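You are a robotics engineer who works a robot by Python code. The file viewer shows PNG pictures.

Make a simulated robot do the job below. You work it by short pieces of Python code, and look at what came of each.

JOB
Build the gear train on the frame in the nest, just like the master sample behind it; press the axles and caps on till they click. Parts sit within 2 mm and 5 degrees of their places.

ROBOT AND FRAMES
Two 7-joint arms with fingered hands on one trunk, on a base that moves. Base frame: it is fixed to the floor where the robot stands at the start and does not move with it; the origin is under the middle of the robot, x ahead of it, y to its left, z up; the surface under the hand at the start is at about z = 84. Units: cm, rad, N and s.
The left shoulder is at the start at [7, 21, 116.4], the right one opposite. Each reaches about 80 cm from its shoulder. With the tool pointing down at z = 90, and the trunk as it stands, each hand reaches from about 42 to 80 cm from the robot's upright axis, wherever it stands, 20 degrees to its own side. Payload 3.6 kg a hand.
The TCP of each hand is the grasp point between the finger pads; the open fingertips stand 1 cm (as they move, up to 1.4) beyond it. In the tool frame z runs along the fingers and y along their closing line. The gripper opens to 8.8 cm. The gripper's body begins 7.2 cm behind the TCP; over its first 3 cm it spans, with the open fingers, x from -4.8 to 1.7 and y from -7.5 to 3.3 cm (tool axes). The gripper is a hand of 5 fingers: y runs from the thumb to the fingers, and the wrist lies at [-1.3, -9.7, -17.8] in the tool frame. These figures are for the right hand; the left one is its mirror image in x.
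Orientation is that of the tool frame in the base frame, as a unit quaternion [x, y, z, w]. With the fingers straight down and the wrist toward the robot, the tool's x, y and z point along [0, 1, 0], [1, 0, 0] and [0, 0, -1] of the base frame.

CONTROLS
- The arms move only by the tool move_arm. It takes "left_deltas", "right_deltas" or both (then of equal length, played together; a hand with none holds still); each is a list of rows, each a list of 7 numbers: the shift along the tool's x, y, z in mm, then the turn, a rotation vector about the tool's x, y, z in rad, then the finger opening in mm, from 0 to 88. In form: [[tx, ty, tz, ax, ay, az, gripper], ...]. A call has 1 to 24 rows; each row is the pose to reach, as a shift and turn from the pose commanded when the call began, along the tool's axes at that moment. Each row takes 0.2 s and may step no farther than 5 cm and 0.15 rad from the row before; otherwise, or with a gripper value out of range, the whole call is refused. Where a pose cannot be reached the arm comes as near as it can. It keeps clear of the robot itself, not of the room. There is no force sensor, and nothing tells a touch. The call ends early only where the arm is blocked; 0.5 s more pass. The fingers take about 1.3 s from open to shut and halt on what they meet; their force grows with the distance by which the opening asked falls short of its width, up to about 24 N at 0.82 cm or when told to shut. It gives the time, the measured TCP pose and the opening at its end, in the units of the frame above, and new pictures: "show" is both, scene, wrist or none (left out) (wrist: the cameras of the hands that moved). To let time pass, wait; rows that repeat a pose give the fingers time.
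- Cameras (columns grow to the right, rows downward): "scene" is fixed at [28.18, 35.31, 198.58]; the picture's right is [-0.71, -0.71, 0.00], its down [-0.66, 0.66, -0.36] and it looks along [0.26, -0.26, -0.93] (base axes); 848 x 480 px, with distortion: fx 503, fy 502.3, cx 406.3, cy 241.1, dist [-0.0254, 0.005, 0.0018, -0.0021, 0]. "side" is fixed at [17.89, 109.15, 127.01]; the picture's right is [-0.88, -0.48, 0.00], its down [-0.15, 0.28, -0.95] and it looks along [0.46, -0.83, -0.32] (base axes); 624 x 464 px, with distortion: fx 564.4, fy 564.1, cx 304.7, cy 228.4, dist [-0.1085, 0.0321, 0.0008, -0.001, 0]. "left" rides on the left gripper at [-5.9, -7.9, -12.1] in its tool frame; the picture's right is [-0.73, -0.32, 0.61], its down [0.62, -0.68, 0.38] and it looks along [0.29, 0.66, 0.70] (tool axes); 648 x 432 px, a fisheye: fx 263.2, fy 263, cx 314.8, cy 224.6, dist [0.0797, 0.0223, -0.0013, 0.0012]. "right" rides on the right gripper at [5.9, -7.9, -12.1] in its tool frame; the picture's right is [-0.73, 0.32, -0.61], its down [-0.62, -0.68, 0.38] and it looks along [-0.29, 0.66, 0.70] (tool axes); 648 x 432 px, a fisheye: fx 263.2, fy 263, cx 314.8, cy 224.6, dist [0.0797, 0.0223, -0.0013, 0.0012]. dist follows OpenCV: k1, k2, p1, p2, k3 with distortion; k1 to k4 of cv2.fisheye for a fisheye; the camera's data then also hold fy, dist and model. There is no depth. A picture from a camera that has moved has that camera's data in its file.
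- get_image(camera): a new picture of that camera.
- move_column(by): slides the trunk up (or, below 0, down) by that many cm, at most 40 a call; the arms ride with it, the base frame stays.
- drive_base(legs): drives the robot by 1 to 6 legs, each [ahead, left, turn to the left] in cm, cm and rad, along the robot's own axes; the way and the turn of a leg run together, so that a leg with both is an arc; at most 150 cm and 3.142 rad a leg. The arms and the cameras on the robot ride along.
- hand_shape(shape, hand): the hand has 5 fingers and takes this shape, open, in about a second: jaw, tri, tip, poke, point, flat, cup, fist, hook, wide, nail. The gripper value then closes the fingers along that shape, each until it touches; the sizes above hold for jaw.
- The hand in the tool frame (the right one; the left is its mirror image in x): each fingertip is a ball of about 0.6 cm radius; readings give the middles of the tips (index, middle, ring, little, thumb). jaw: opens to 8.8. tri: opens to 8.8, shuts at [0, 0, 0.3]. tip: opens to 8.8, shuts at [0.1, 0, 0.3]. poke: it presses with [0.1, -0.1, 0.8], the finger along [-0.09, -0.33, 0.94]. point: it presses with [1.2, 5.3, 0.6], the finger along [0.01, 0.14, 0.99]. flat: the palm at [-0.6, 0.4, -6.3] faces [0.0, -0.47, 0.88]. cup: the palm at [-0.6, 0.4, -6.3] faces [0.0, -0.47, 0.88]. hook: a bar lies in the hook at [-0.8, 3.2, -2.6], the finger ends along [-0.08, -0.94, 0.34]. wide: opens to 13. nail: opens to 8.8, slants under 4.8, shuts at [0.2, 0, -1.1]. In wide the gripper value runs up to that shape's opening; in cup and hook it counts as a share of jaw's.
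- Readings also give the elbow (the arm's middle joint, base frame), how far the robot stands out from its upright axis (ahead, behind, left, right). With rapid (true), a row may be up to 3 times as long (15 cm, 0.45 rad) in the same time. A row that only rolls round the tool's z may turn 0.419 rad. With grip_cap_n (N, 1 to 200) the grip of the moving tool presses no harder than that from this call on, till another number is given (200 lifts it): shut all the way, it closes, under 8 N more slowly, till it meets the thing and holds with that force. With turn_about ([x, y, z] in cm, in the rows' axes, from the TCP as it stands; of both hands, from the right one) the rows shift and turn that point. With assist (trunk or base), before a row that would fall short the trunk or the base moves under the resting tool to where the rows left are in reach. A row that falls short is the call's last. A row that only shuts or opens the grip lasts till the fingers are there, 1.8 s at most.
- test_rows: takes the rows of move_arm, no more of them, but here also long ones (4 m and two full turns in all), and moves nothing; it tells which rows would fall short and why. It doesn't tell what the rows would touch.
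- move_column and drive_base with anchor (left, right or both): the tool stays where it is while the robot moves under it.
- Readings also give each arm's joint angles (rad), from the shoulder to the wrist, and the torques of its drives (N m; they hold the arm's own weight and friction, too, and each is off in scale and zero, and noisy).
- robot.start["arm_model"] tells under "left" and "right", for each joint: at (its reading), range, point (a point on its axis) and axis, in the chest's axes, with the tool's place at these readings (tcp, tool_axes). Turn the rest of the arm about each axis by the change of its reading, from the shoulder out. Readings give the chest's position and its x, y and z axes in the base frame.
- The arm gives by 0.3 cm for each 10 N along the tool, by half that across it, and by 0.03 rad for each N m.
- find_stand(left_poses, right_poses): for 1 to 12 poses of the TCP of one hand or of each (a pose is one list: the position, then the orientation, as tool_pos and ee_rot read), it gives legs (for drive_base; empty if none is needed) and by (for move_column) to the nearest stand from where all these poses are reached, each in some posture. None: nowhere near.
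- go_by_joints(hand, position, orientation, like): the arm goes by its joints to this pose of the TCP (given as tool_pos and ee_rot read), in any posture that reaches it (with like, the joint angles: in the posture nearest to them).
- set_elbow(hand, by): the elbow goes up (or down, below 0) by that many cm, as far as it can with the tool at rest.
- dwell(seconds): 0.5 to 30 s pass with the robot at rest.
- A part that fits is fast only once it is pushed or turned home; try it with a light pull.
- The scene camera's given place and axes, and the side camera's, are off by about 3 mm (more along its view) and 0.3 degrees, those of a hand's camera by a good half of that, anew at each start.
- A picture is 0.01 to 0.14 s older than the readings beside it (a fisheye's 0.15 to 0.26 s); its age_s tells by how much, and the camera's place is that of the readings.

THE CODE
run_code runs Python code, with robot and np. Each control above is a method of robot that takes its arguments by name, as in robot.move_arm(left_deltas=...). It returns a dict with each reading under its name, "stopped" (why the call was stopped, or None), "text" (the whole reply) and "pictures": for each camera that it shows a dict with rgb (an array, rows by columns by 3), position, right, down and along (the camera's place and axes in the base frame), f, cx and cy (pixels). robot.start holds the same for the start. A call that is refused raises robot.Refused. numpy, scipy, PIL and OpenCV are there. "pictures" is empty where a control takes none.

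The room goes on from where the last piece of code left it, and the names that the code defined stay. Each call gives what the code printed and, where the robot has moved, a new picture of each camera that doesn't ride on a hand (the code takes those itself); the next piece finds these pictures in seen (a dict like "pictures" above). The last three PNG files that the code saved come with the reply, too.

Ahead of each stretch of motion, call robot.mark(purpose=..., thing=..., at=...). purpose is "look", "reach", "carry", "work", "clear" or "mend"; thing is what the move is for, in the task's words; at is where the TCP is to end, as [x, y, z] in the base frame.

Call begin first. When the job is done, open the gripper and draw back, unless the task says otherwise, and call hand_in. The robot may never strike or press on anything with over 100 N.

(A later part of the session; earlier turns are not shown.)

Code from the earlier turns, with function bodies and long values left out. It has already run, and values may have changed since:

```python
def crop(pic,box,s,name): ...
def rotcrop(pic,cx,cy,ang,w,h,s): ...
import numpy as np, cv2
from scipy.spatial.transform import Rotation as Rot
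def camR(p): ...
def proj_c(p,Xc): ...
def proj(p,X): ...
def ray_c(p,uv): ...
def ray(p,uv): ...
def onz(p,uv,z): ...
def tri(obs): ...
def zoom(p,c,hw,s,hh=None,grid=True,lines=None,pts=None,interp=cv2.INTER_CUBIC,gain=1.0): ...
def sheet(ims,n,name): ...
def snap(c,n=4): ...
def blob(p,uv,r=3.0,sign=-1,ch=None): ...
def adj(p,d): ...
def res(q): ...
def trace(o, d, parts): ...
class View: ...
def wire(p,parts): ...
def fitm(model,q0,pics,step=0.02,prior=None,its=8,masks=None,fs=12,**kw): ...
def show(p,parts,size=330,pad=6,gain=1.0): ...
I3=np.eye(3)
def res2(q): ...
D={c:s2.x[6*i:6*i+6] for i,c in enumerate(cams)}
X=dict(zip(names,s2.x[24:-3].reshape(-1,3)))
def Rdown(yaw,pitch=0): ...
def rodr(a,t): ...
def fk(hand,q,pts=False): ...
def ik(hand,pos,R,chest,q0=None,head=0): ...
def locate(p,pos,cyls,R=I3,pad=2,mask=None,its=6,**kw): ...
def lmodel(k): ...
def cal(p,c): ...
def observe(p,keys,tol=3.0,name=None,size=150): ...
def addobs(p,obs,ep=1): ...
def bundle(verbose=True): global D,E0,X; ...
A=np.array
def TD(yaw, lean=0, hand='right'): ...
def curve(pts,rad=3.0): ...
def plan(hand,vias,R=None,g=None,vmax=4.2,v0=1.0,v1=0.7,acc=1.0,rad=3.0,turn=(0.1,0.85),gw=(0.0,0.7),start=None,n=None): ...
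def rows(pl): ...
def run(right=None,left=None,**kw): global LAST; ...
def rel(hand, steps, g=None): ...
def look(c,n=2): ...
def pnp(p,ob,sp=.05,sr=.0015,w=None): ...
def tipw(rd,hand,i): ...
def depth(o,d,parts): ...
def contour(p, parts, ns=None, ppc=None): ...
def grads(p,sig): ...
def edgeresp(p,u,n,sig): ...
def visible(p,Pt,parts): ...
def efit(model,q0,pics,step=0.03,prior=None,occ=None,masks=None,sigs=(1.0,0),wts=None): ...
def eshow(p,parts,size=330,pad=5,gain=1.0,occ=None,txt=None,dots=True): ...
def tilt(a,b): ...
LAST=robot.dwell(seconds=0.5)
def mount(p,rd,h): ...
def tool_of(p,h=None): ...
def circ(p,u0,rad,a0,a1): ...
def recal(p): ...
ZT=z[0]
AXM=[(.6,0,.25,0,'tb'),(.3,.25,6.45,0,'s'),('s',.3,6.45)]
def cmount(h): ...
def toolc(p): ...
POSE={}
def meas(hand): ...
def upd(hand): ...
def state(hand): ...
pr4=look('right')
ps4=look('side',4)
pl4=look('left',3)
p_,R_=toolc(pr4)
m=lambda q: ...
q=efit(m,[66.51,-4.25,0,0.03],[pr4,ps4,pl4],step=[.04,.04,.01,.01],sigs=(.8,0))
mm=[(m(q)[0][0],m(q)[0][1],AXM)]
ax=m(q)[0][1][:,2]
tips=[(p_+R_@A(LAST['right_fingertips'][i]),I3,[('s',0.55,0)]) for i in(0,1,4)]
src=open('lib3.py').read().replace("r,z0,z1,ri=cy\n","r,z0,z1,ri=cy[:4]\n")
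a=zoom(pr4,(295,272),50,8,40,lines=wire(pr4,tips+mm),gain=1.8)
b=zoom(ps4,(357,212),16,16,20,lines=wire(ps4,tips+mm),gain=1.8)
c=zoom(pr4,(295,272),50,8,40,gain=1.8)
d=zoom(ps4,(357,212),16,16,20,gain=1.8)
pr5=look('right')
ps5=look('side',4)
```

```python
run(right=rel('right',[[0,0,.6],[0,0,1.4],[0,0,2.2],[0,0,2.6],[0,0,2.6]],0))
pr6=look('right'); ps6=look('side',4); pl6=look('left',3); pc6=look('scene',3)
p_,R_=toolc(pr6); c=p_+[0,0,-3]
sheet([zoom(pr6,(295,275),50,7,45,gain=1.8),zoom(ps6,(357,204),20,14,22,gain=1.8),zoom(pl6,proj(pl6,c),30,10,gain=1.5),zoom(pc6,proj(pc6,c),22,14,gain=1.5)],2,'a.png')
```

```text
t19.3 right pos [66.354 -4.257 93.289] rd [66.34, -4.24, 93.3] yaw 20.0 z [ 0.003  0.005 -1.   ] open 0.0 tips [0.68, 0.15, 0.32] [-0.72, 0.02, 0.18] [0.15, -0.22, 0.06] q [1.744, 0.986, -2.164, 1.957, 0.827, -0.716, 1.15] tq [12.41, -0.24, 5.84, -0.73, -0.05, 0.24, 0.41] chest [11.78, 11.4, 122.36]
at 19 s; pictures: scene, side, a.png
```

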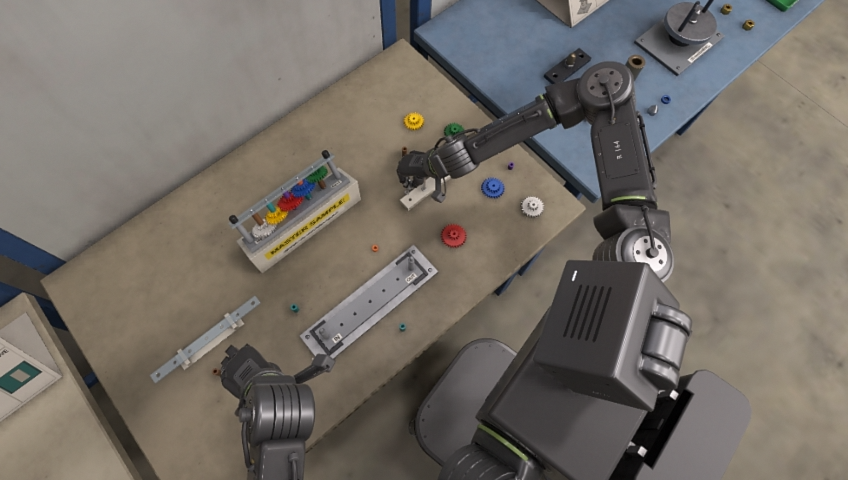

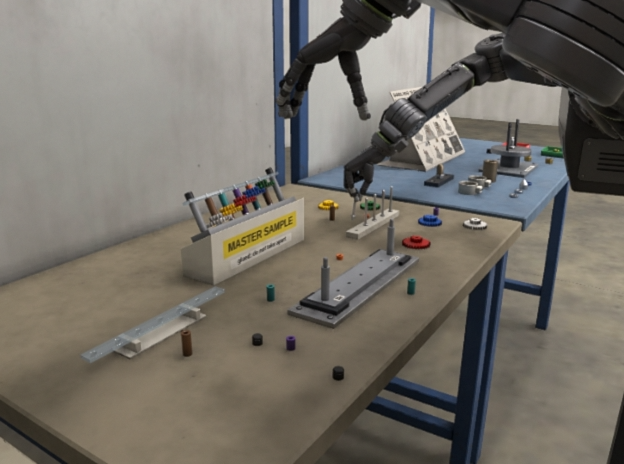

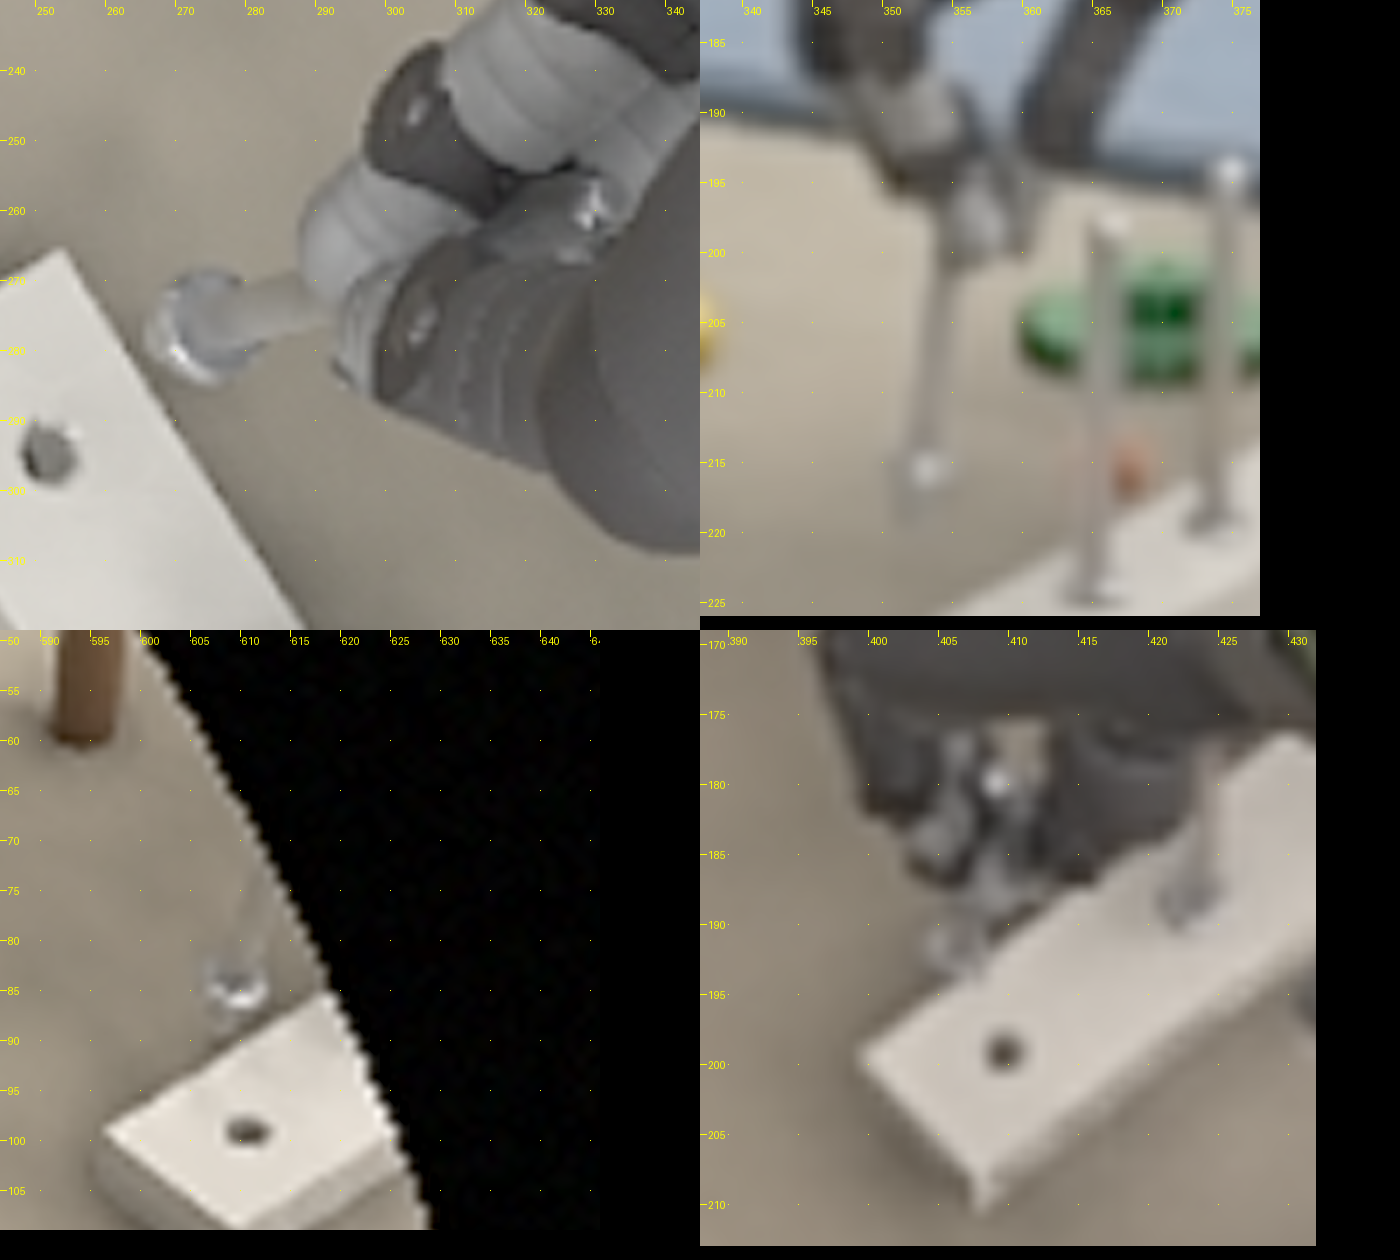

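```python
def fingers(p_,R_,hand,r=.68):
    out=[];f=LAST[hand+'_fingertips']
    for i,d in((0,[0,.55,-.83]),(1,[0,.55,-.83]),(4,[0,-.35,-.93])):
        if i==1 and LAST[hand+'_shape'] in('tip','nail'): continue
        d=A(d)/np.linalg.norm(d); e=np.cross([1,0,0],d); Rl=np.c_[[1,0,0],-e if np.linalg.det(np.c_[[1,0,0],e,d])<0 else e,d]
        rr=r+(.12 if i==4 else 0)
        out.append((p_+R_@A(f[i]),R_@Rl,[('s',rr-.05,0),(rr,0,5,0)]))
    return out
ob,_=observe(pr6,'orA yel gre'.split()); q6=pnp(pr6,ob)
p_,R_=toolc(q6); print(p_)
occ=fingers(p_,R_,'right')
AXH=[(.58,0,.25,0,'tb'),(.3,.25,6.45,0,'s')]
m=lambda q:[(A(q[:3]),tilt(q[3],q[4]),AXH)]
z0=p_[2]-4.5
b0=onz(q6,A([273.3,276.8]),z0+.1); t0=onz(q6,A([329,259.7]),z0+6.45); ax=(t0-b0)/np.linalg.norm(t0-b0); print(b0,t0,ax)
q=efit(m,[b0[0],b0[1],z0,-ax[1],ax[0]],[q6,ps6,pl6],step=[.04,.04,.04,.01,.01],prior=[1,1,.1,1,1],occ=occ,sigs=(.8,0)); print(q)
b=q[:3]; ax=tilt(q[3],q[4])[:,2]; print('in tool: base',R_.T@(b-p_),'axis',R_.T@ax,'at tips',R_.T@(b+ax*4.25-p_))
mm=[(b,tilt(q[3],q[4]),AXH+[('s',.3,6.45),(.3,-.9,0,0,'bs')])]
sheet([eshow(p,mm,640,pad=8,gain=1.5,occ=occ) for p in(q6,ps6,pl6,pc6)],2,'a.png')
```

```text
pnp right [-0.038  0.074  0.038 -0.061  0.005  0.171] rms 0.17 3
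[66.346 -4.305 93.207]
[67.168 -3.792 88.807] [66.735 -4.221 95.157] [-0.068 -0.067  0.995]
[67.202 -3.81  88.807  0.058 -0.081]
in tool: base [0.16  0.958 4.404] axis [-0.024 -0.092 -0.995] at tips [0.056 0.568 0.173]
at 19 s; pictures: a.png
```

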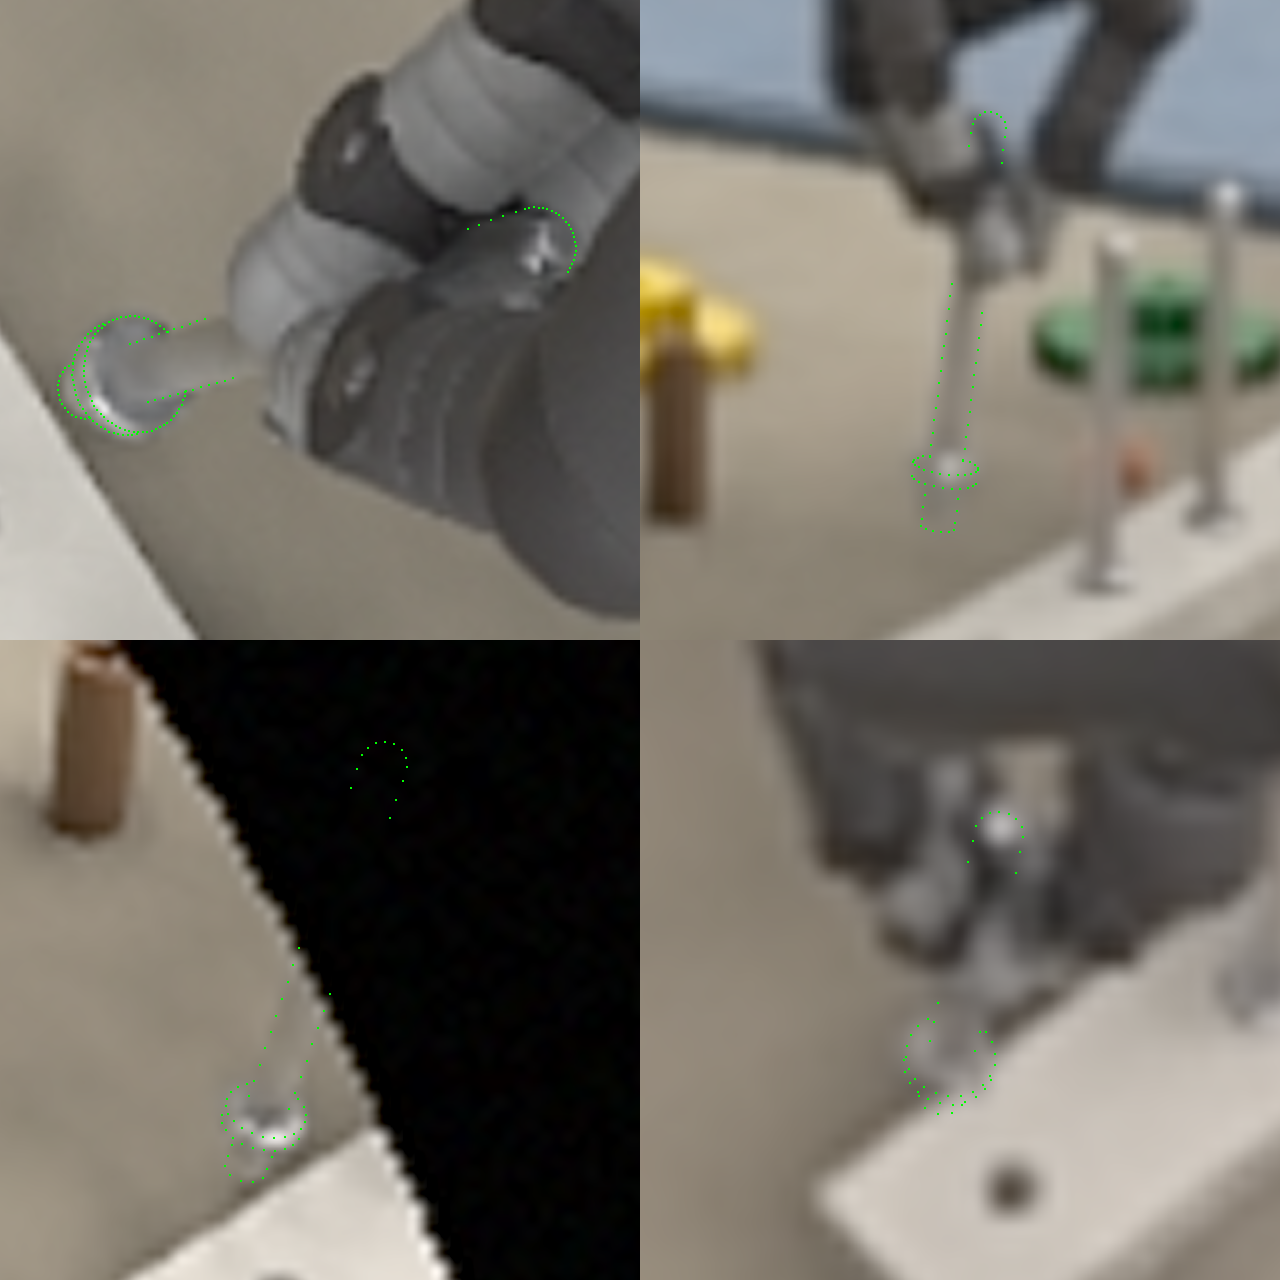

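```python
def align(R,axis_tool):
    v=R@axis_tool; v/=np.linalg.norm(v); c=np.cross(v,[0,0,1.]); s=np.linalg.norm(c)
    return (Rot.from_rotvec(c/s*np.arcsin(s)).as_matrix() if s>1e-9 else I3)@R
HB,HA=R_.T@(b-p_),R_.T@ax
R=align(TD(28),HA); ZF=86.33
tgt=X['h1']+[0,0,2.2]-R@HB
p0=meas('right')[0]
pl=plan('right',[p0+[-1,2,2.2],A([62,14,96]),tgt+[1.0,-1.5,1.5],tgt],R,0,vmax=3.6,v0=.6,v1=.5,acc=.6,rad=4)
rw=rows(pl); rw.append(rw[-1]); print(len(rw),robot.test_rows(right_deltas=rw)['text'])
run(right=rw)
pr7=look('right'); ps7=look('side',3); pl7=look('left',3); pc7=look('scene',2)
sheet([zoom(pr7,(324,216),324,2,216)],1,'b.png')
p_,R_=toolc(pr7); occ=fingers(p_,R_,'right')
Rz=lambda a:tilt(-a[1],a[0])
mm=[(p_+R_@HB,Rz(R_@HA),AXH+[('s',.3,6.45),(.3,-.9,0,0,'bs')]),(X['h1'],I3,[(.35,-.01,0,0,'t')])]
sheet([eshow(p,mm,640,pad=8,gain=1.5,occ=occ) for p in(pr7,ps7,pl7,pc7)],2,'a.png')
```

```text
16 every row is in reach
right fingertips at the last pose, as now bent (base frame): [[54.5, 29.4, 92.4], [55.1, 28.1, 92.5], [55.6, 27.0, 98.3], [56.1, 26.2, 98.7], [54.5, 28.7, 92.6]]
t23.4 right pos [54.63  28.891 92.635] rd [54.67, 28.89, 92.71] yaw 28.0 z [-0.071 -0.068 -0.995] open 0.0 tips [0.68, 0.15, 0.32] [-0.72, 0.02, 0.18] [0.01, -0.22, 0.1] q [1.614, 0.01, -1.951, 1.698, 0.963, -1.133, 1.548] tq [14.27, 1.37, 5.72, -0.79, -0.28, 0.1, 0.44] chest [11.63, 11.62, 122.13]
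at 23 s; pictures: scene, side, b.png, a.png
```

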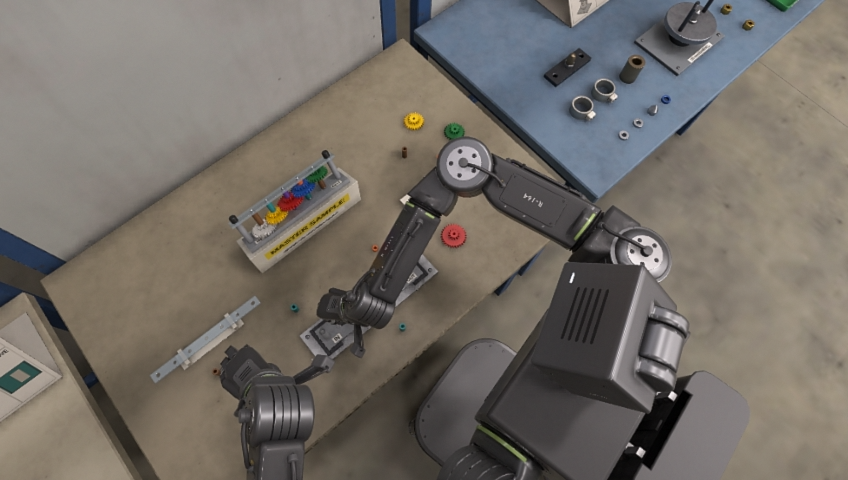

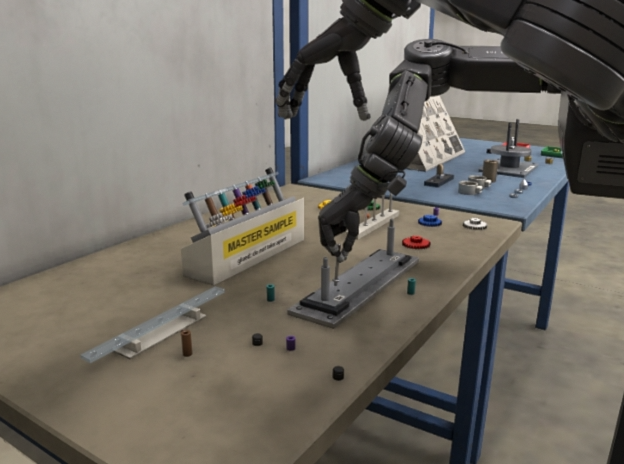

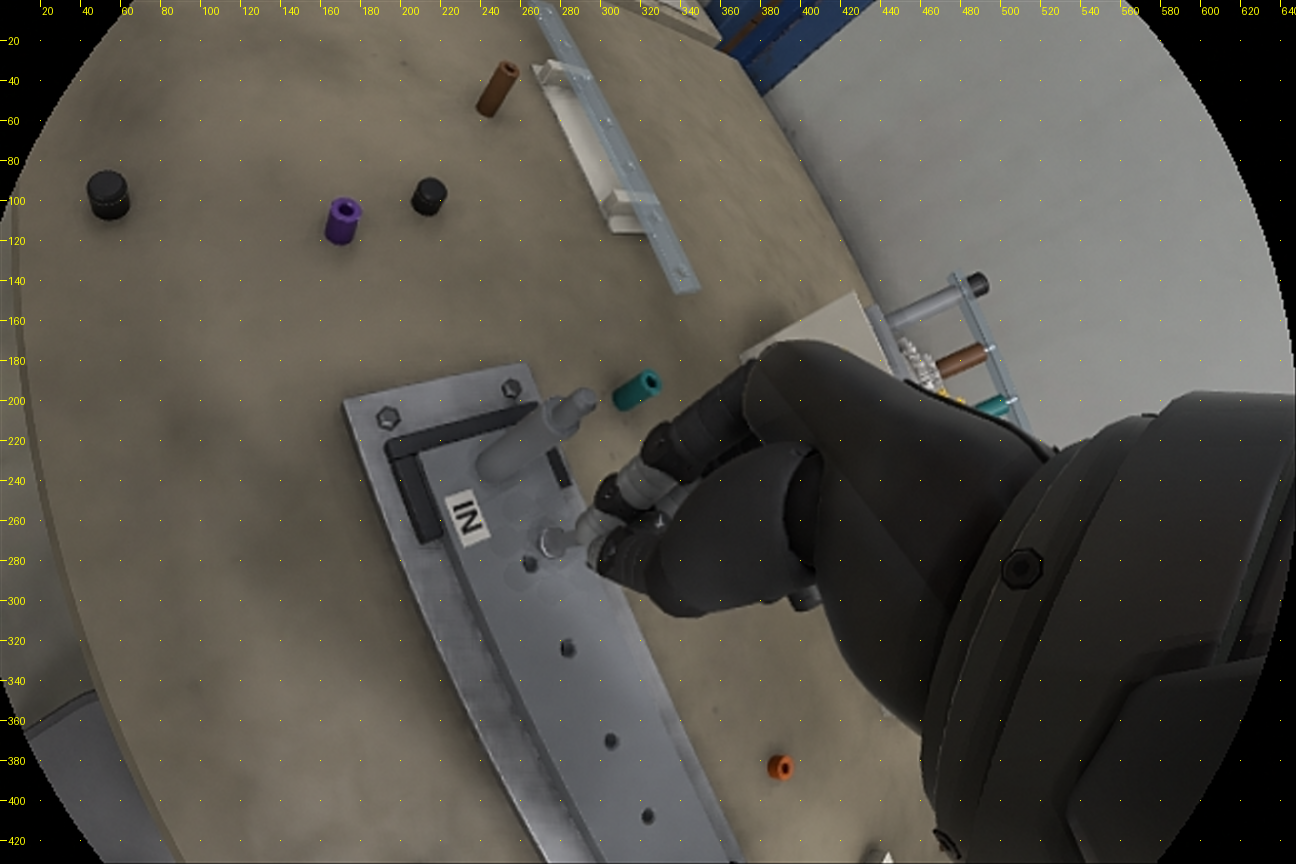

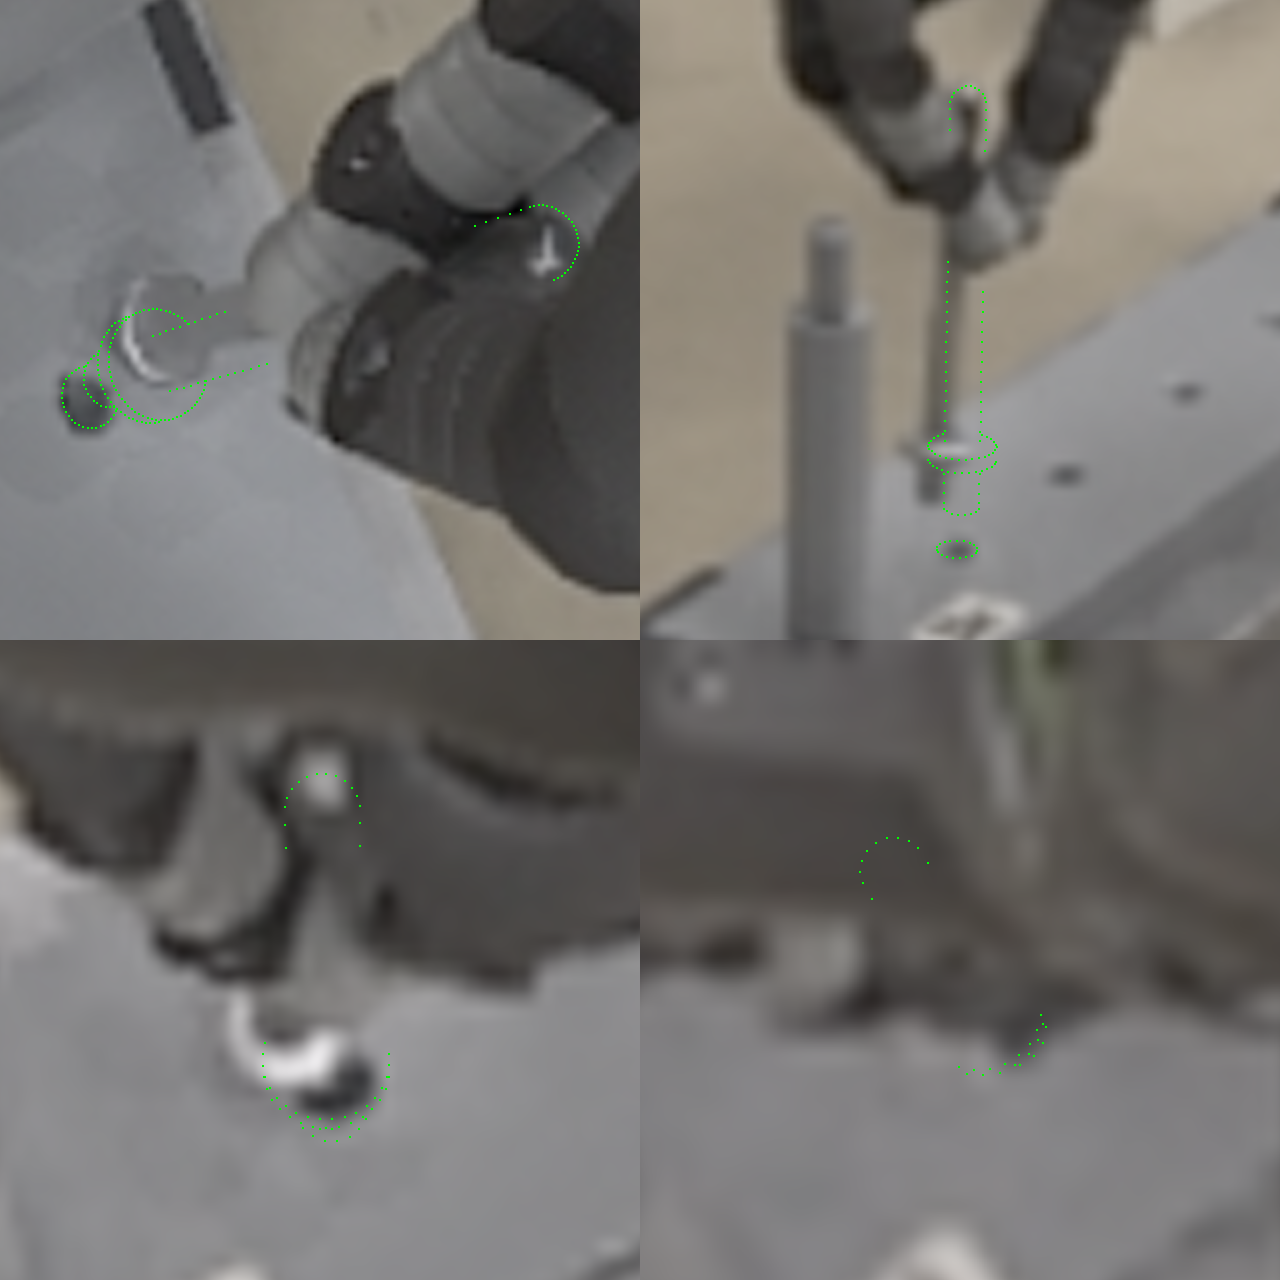

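```python
ob,ims=observe(pr7,'h2 h3 h4 orA teA brL puL c1 c2'.split()); addobs(pr7,ob)
ob2,ims2=observe(pr7,['h1','pin']); print({k:v-proj(pr7,X[k]) for k,v in {**ob,**ob2}.items()})
z=bundle(False); print(z,D['right']); ZT=z[0]; ZF=z[2]
pr7,ps7,pl7=map(recal,(pr7,ps7,pl7))
ob['h1']=ob2['h1']; q7=pnp(pr7,ob); p_,R_=toolc(q7); print(p_); occ=fingers(p_,R_,'right')
z0=(p_+R_@HB)[2]+.03
b0=onz(q7,A([275.2,271.6]),z0+.1); t0=onz(q7,A([329,259.7]),z0+6.45); ax=(t0-b0)/np.linalg.norm(t0-b0); print(b0,t0,ax)
AXH=[(.58,0,.25,0,'tb'),(.3,.25,6.45,0,'s'),(.3,-.7,0,0,'s')]
m=lambda q:[(A(q[:3]),tilt(q[3],q[4]),AXH)]
q=efit(m,[b0[0],b0[1],z0,-ax[1],ax[0]],[q7,ps7],step=[.04,.04,.04,.01,.01],prior=[1,1,.1,1,1],occ=occ,sigs=(.8,0)); print(q)
b=q[:3]; ax=tilt(q[3],q[4])[:,2]; print('in tool: base',R_.T@(b-p_),'axis',R_.T@ax,'at tips',R_.T@(b+ax*4.25-p_))
mm=[(b,tilt(q[3],q[4]),AXH+[('s',.3,6.45),('s',.3,-.7)]),(X['h1'],I3,[(.35,-.01,0,0,'t')])]
sheet([eshow(p,mm,640,pad=8,gain=1.5,occ=occ,dots=d) for d in(True,False) for p in(q7,ps7)],2,'a.png')
sheet([zoom(pr7,(270,276),18,20,gain=1.2),zoom(ps7,(337,283),12,30,gain=1.2)],2,'b.png')
```

```text
{'h2': array([-0.9  ,  0.739]), 'h3': array([-0.638,  0.875]), 'h4': array([-0.557,  0.903]), 'orA': array([-0.315,  0.345]), 'teA': array([-0.68 ,  0.342]), 'brL': array([-0.898,  0.06 ]), 'puL': array([-0.917,  0.541]), 'c1': array([-0.916,  0.634]), 'c2': array([-1.054,  1.672]), 'h1': array([-0.706,  1.222]), 'pin': array([-0.369,  1.705])}
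[84.12  85.935 86.313  0.006  0.062 -0.001] [ 0.037 -0.001 -0.276 -0.    -0.001  0.001]
 pnp right [ 0.036 -0.049  0.002  0.042 -0.    -0.088] rms 0.11 10
[54.639 28.916 92.617]
[55.341 29.495 88.27 ] [55.085 29.21  94.62 ] [-0.04  -0.045  0.998]
[55.441 29.496 88.126  0.034 -0.05 ]
in tool: base [0.252 1.403 4.373] axis [-0.033 -0.155 -0.987] at tips [0.113 0.745 0.176]
at 23 s; pictures: a.png, b.png
```

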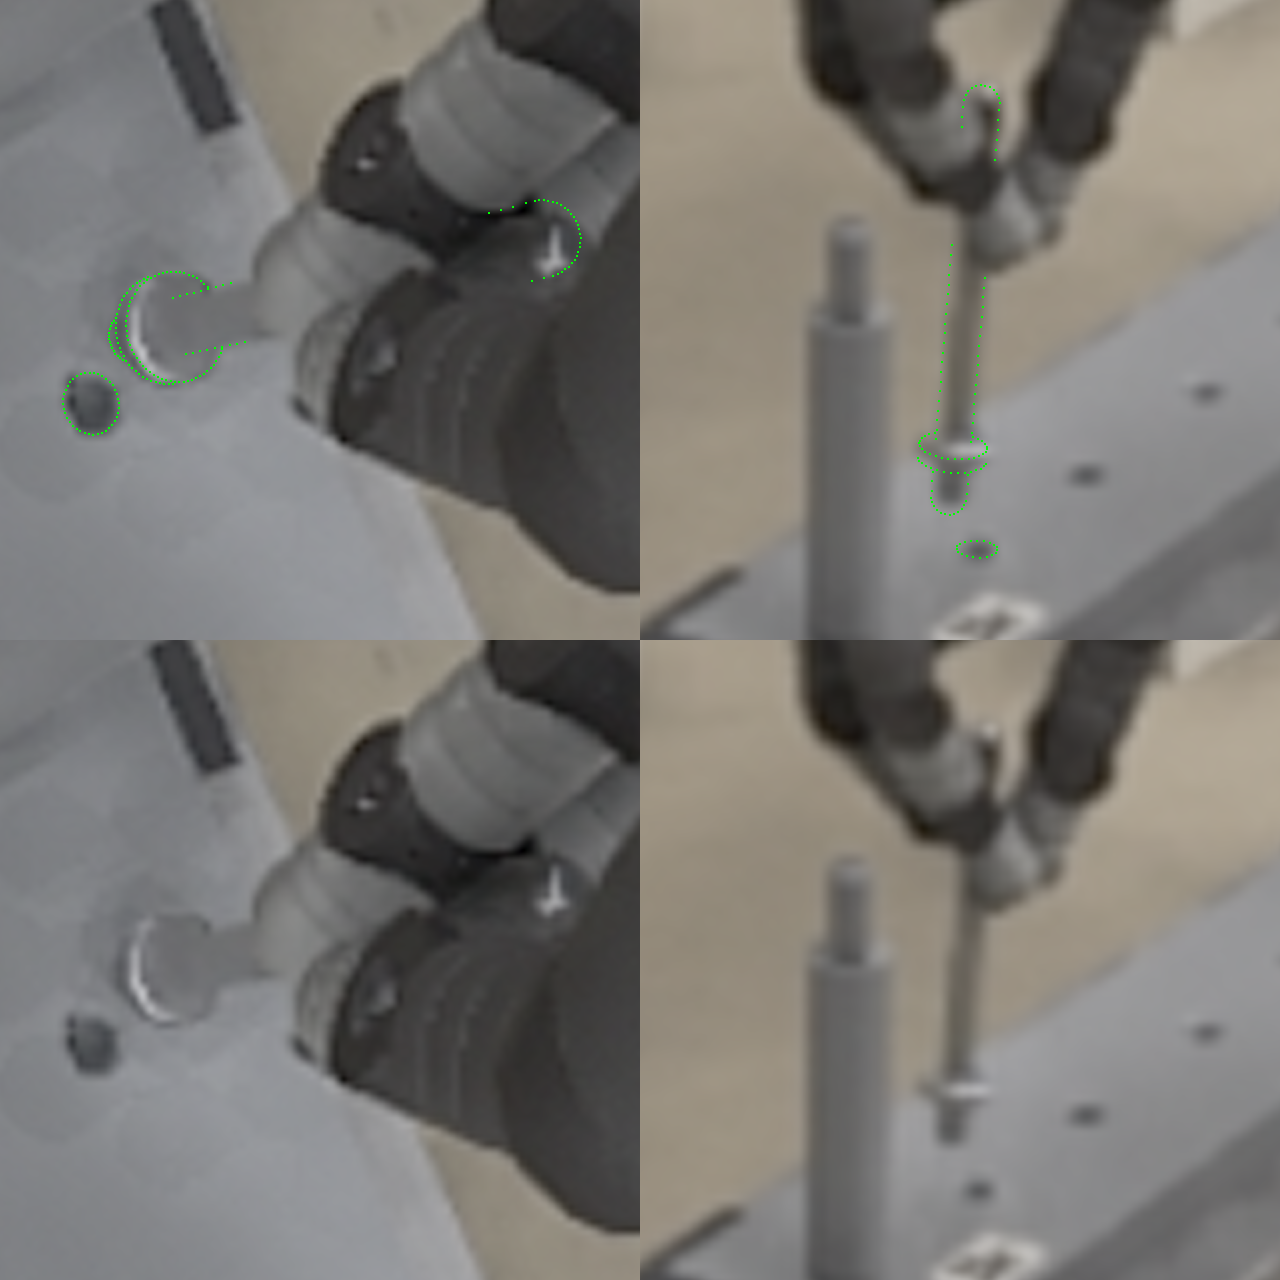

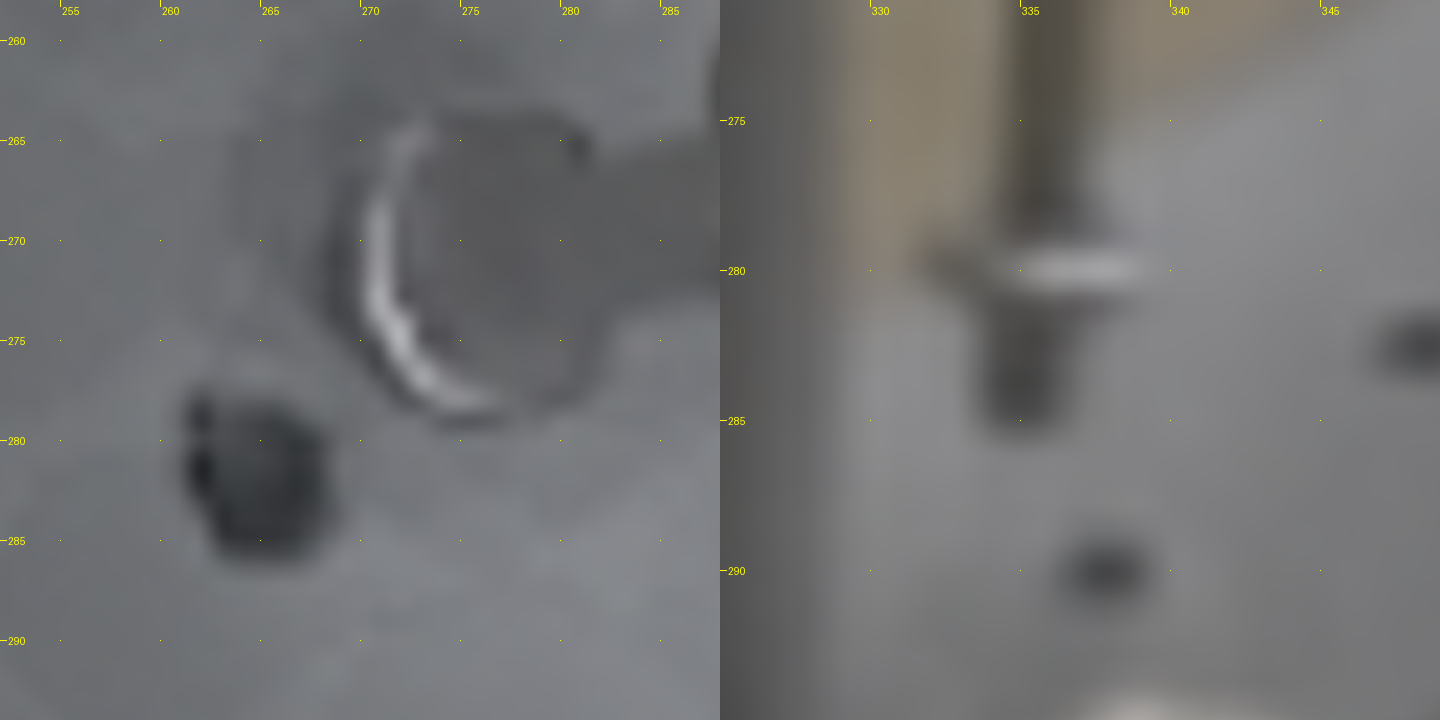

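```python
cc,rr=tri([(q7,A([275.7,271.4])),(ps7,A([335.4,279.9]))]); print(cc,rr)
AXH=[(.58,0,.2,0,'tb'),(.3,.2,6.45,0,'s'),(.3,-.55,0,0,'s')]
AXD=AXH+[('s',.3,6.45),('s',.3,-.55)]
b=0.5*(cc-ax*.1)+0.5*(b+ax*.03); print(b)
HB,HA=R_.T@(b-p_),R_.T@ax
POSE['right']=(p_,R_)
R=align(R_,HA); tgt=X['h1']+[0,0,1.1]-R@HB
pl=plan('right',[tgt],R,0,n=4,turn=(0,1)); rw=rows(pl); rw.append(rw[-1]); print(np.round(rw,3))
run(right=rw)
def axle_view(hk,keys,name='a.png',b_guess=None,fit=True):
    global HB,HA,PR,PS,QR
    PR=look('right'); PS=look('side',3)
    ob,ims=observe(PR,keys); QR=pnp(PR,ob); p_,R_=toolc(QR); occ=fingers(p_,R_,'right')
    b=p_+R_@HB; ax=R_@HA
    if fit:
        m=lambda q:[(A(q[:3]),tilt(q[3],q[4]),AXH)]
        q=efit(m,[*b,-ax[1],ax[0]],[QR,PS],step=[.04,.04,.04,.01,.01],prior=[1,1,.1,.1,.1],occ=occ,sigs=(.8,0))
        b=q[:3]; ax=tilt(q[3],q[4])[:,2]
    print('tool',p_,'base-hole',b-X[hk],'peg-hole',b-.7*ax-X[hk],'axis',ax,'in tool',R_.T@(b-p_),R_.T@ax,'was',HB,HA)
    mm=[(b,Rz(ax),AXD),(X[hk],I3,[(.35,-.01,0,0,'t')])]
    sheet([eshow(p,mm,600,pad=8,gain=1.4,occ=occ) for p in(QR,PS)]+[zoom(QR,proj(QR,b),20,15,gain=1.2),zoom(PS,proj(PS,b),12,25,gain=1.2)],2,name)
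    POSE['right']=(p_,R_); return b,ax
b,ax=axle_view('h1','h2 h3 h4 orA teA brL puL c1 c2'.split())
```

```text
[55.373 29.494 88.308] [array([ 0.07, -0.06]), array([0.18, 0.11])]
[55.409 29.496 88.182]
[[-0.744 -0.289  2.013  0.011 -0.001 -0.     0.   ]
 [-1.513 -0.588  4.095  0.035 -0.004 -0.001  0.   ]
 [-2.197 -0.854  5.949  0.054 -0.006 -0.001  0.   ]
 [-2.745 -1.067  7.432  0.06  -0.007 -0.001  0.   ]
 [-2.745 -1.067  7.432  0.06  -0.007 -0.001  0.   ]]
t24.4 right pos [54.721 28.462 91.918] rd [54.63, 28.49, 91.9] yaw 28.0 z [-0.123 -0.105 -0.987] open 0.0 tips [0.68, 0.15, 0.32] [-0.72, 0.02, 0.18] [0.01, -0.22, 0.1] q [1.602, 0.007, -1.948, 1.658, 1.038, -1.129, 1.478] tq [13.88, 0.39, 5.99, -1.04, -0.24, 0.02, 0.46] chest [11.63, 11.62, 122.13] 
 pnp right [-0.061  0.068 -0.202 -0.475  0.021 -0.624] rms 0.15 8
tool [54.61  28.491 92.032] base-hole [ 0.101 -0.096  1.195] peg-hole [ 0.131 -0.102  0.496] axis [-0.042  0.01   0.999] in tool [0.188 1.459 4.352] [-0.001 -0.185 -0.983] was [0.265 1.369 4.319] [-0.033 -0.155 -0.987]
at 24 s; pictures: scene, side, a.png
```

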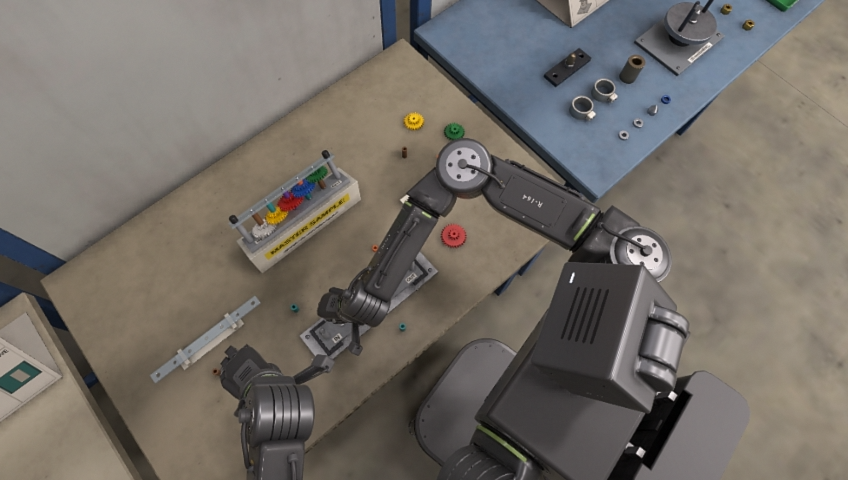

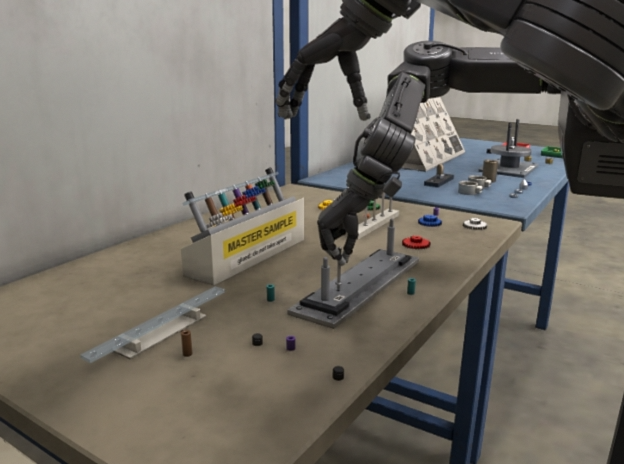

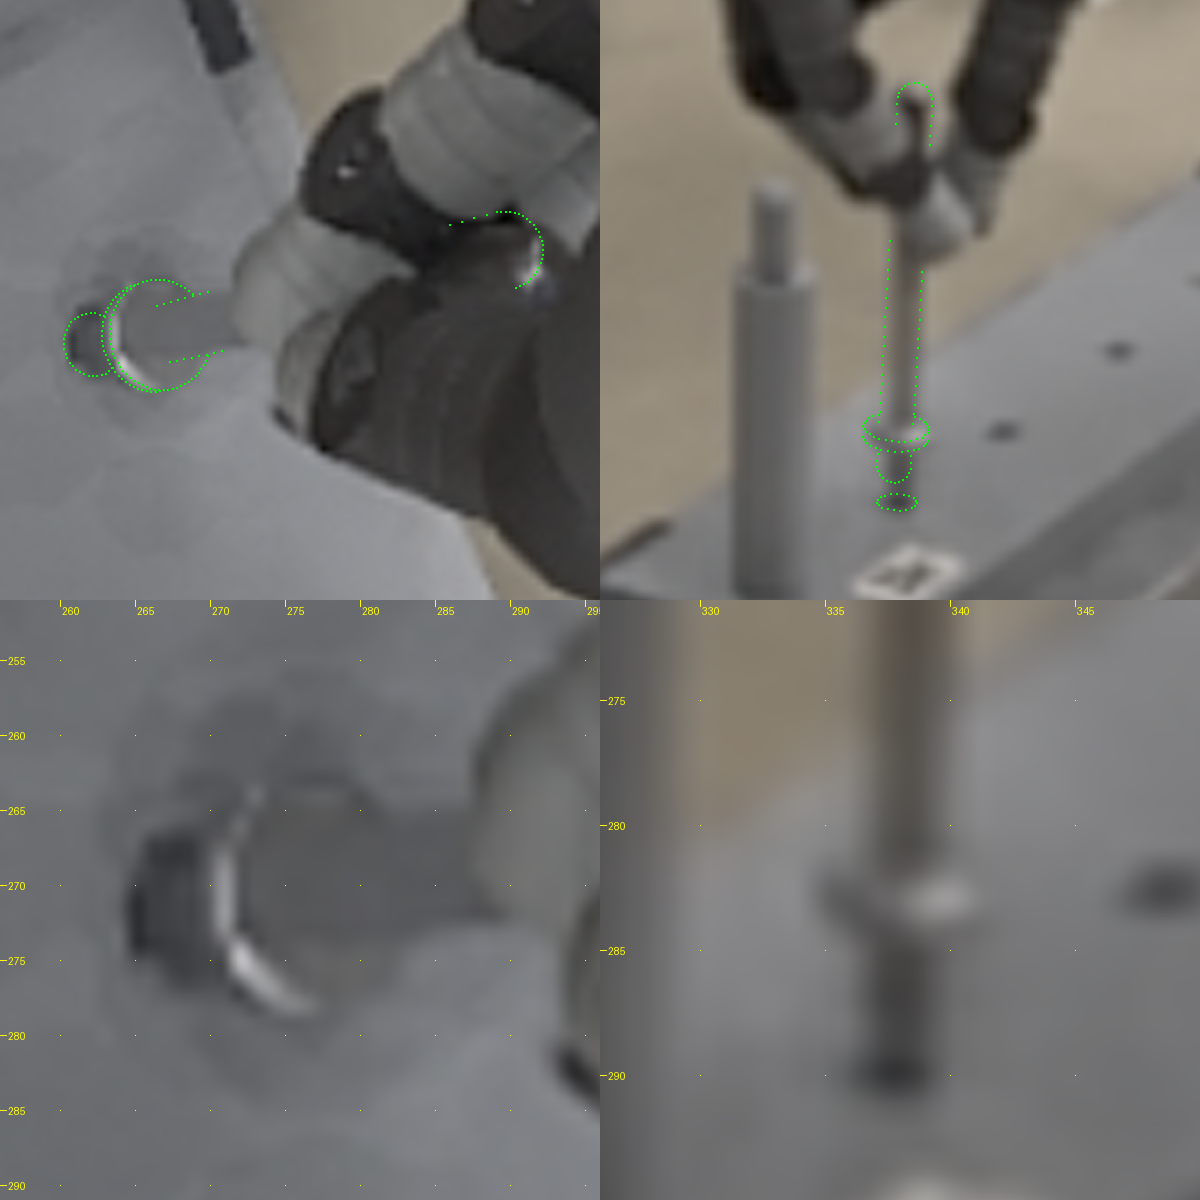

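```python
LAST=robot.dwell(seconds=0.5); state('right')
b,ax=axle_view('h1','h2 h3 h4 orA teA brL puL c1 c2'.split())
```

```text
t24.9 right pos [54.725 28.466 91.928] rd [54.63, 28.49, 91.91] yaw 28.0 z [-0.123 -0.106 -0.987] open 0.0 tips [0.68, 0.15, 0.32] [-0.72, 0.02, 0.18] [0.01, -0.22, 0.1] q [1.602, 0.007, -1.948, 1.656, 1.04, -1.131, 1.477] tq [14.19, 0.47, 5.8, -1.04, -0.21, 0.1, 0.48] chest [11.63, 11.62, 122.13] 
 pnp right [-0.083  0.072 -0.127  0.157  0.007 -0.056] rms 0.14 9
tool [54.612 28.403 91.969] base-hole [ 0.08  -0.201  1.144] peg-hole [ 0.096 -0.209  0.444] axis [-0.023  0.012  1.   ] in tool [0.213 1.46  4.333] [-0.014 -0.174 -0.985] was [0.265 1.369 4.319] [-0.033 -0.155 -0.987]
at 25 s; pictures: scene, side, a.png
```

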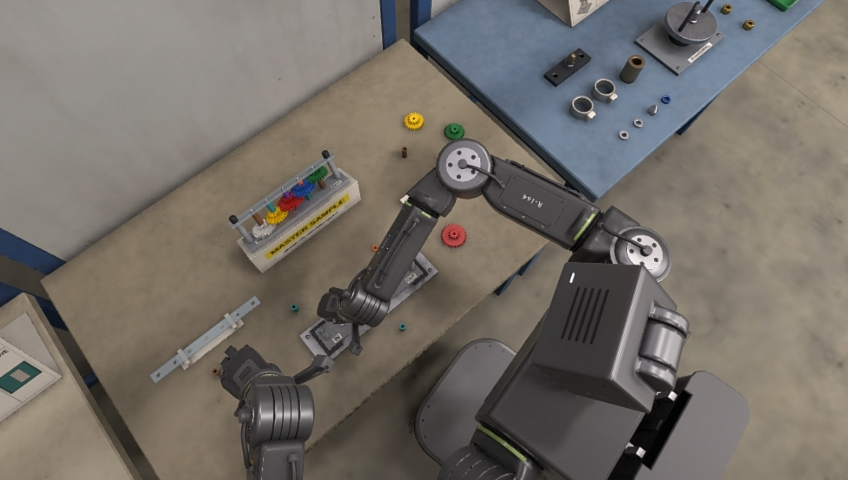

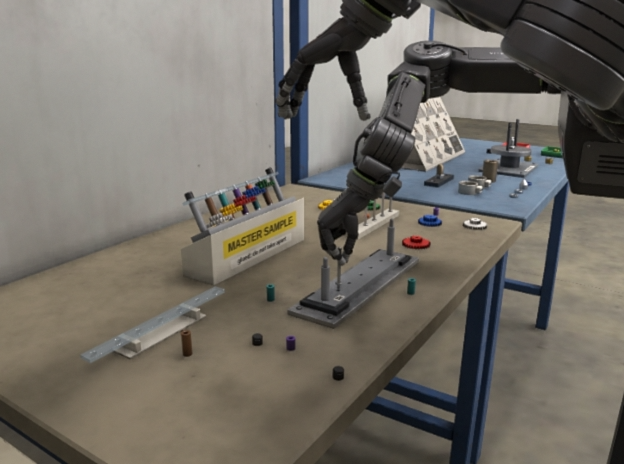

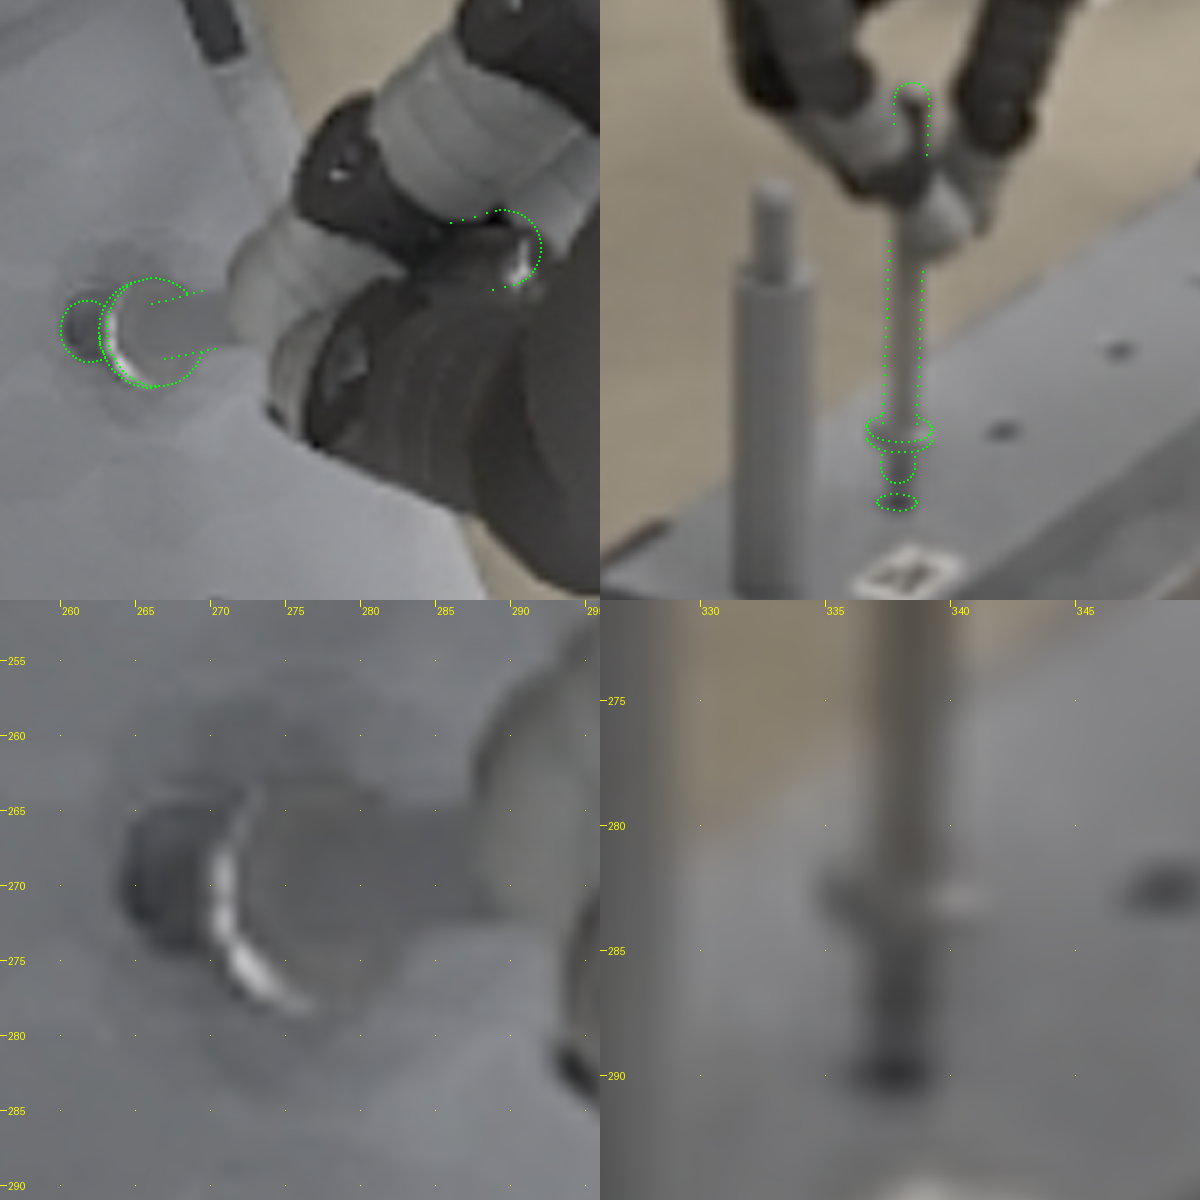

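```python
run(right=rel('right',[[-.09,.21,-.1],[-.09,.21,-.25],[-.09,.21,-.25],[-.09,.21,-.25]],0))
b,ax=axle_view('h1','h2 h3 h4 orA teA brL puL c1 c2'.split())
```

```text
t25.8 right pos [54.535 28.62  91.716] rd [54.56, 28.54, 91.75] yaw 28.0 z [-0.124 -0.106 -0.987] open 0.0 tips [0.68, 0.15, 0.32] [-0.72, 0.02, 0.18] [0.01, -0.22, 0.1] q [1.595, 0.002, -1.95, 1.653, 1.033, -1.131, 1.482] tq [13.43, 1.16, 5.51, -1.3, -0.25, 0.18, 0.4] chest [11.63, 11.62, 122.13] 
 pnp right [ 0.029  0.12  -0.048  0.149 -0.049 -0.068] rms 0.08 9
tool [54.461 28.531 91.719] base-hole [-0.088 -0.089  0.919] peg-hole [-0.074 -0.099  0.219] axis [-0.02   0.015  1.   ] in tool [0.203 1.432 4.313] [-0.013 -0.17  -0.985] was [0.265 1.369 4.319] [-0.033 -0.155 -0.987]
at 26 s; pictures: scene, side, a.png
```

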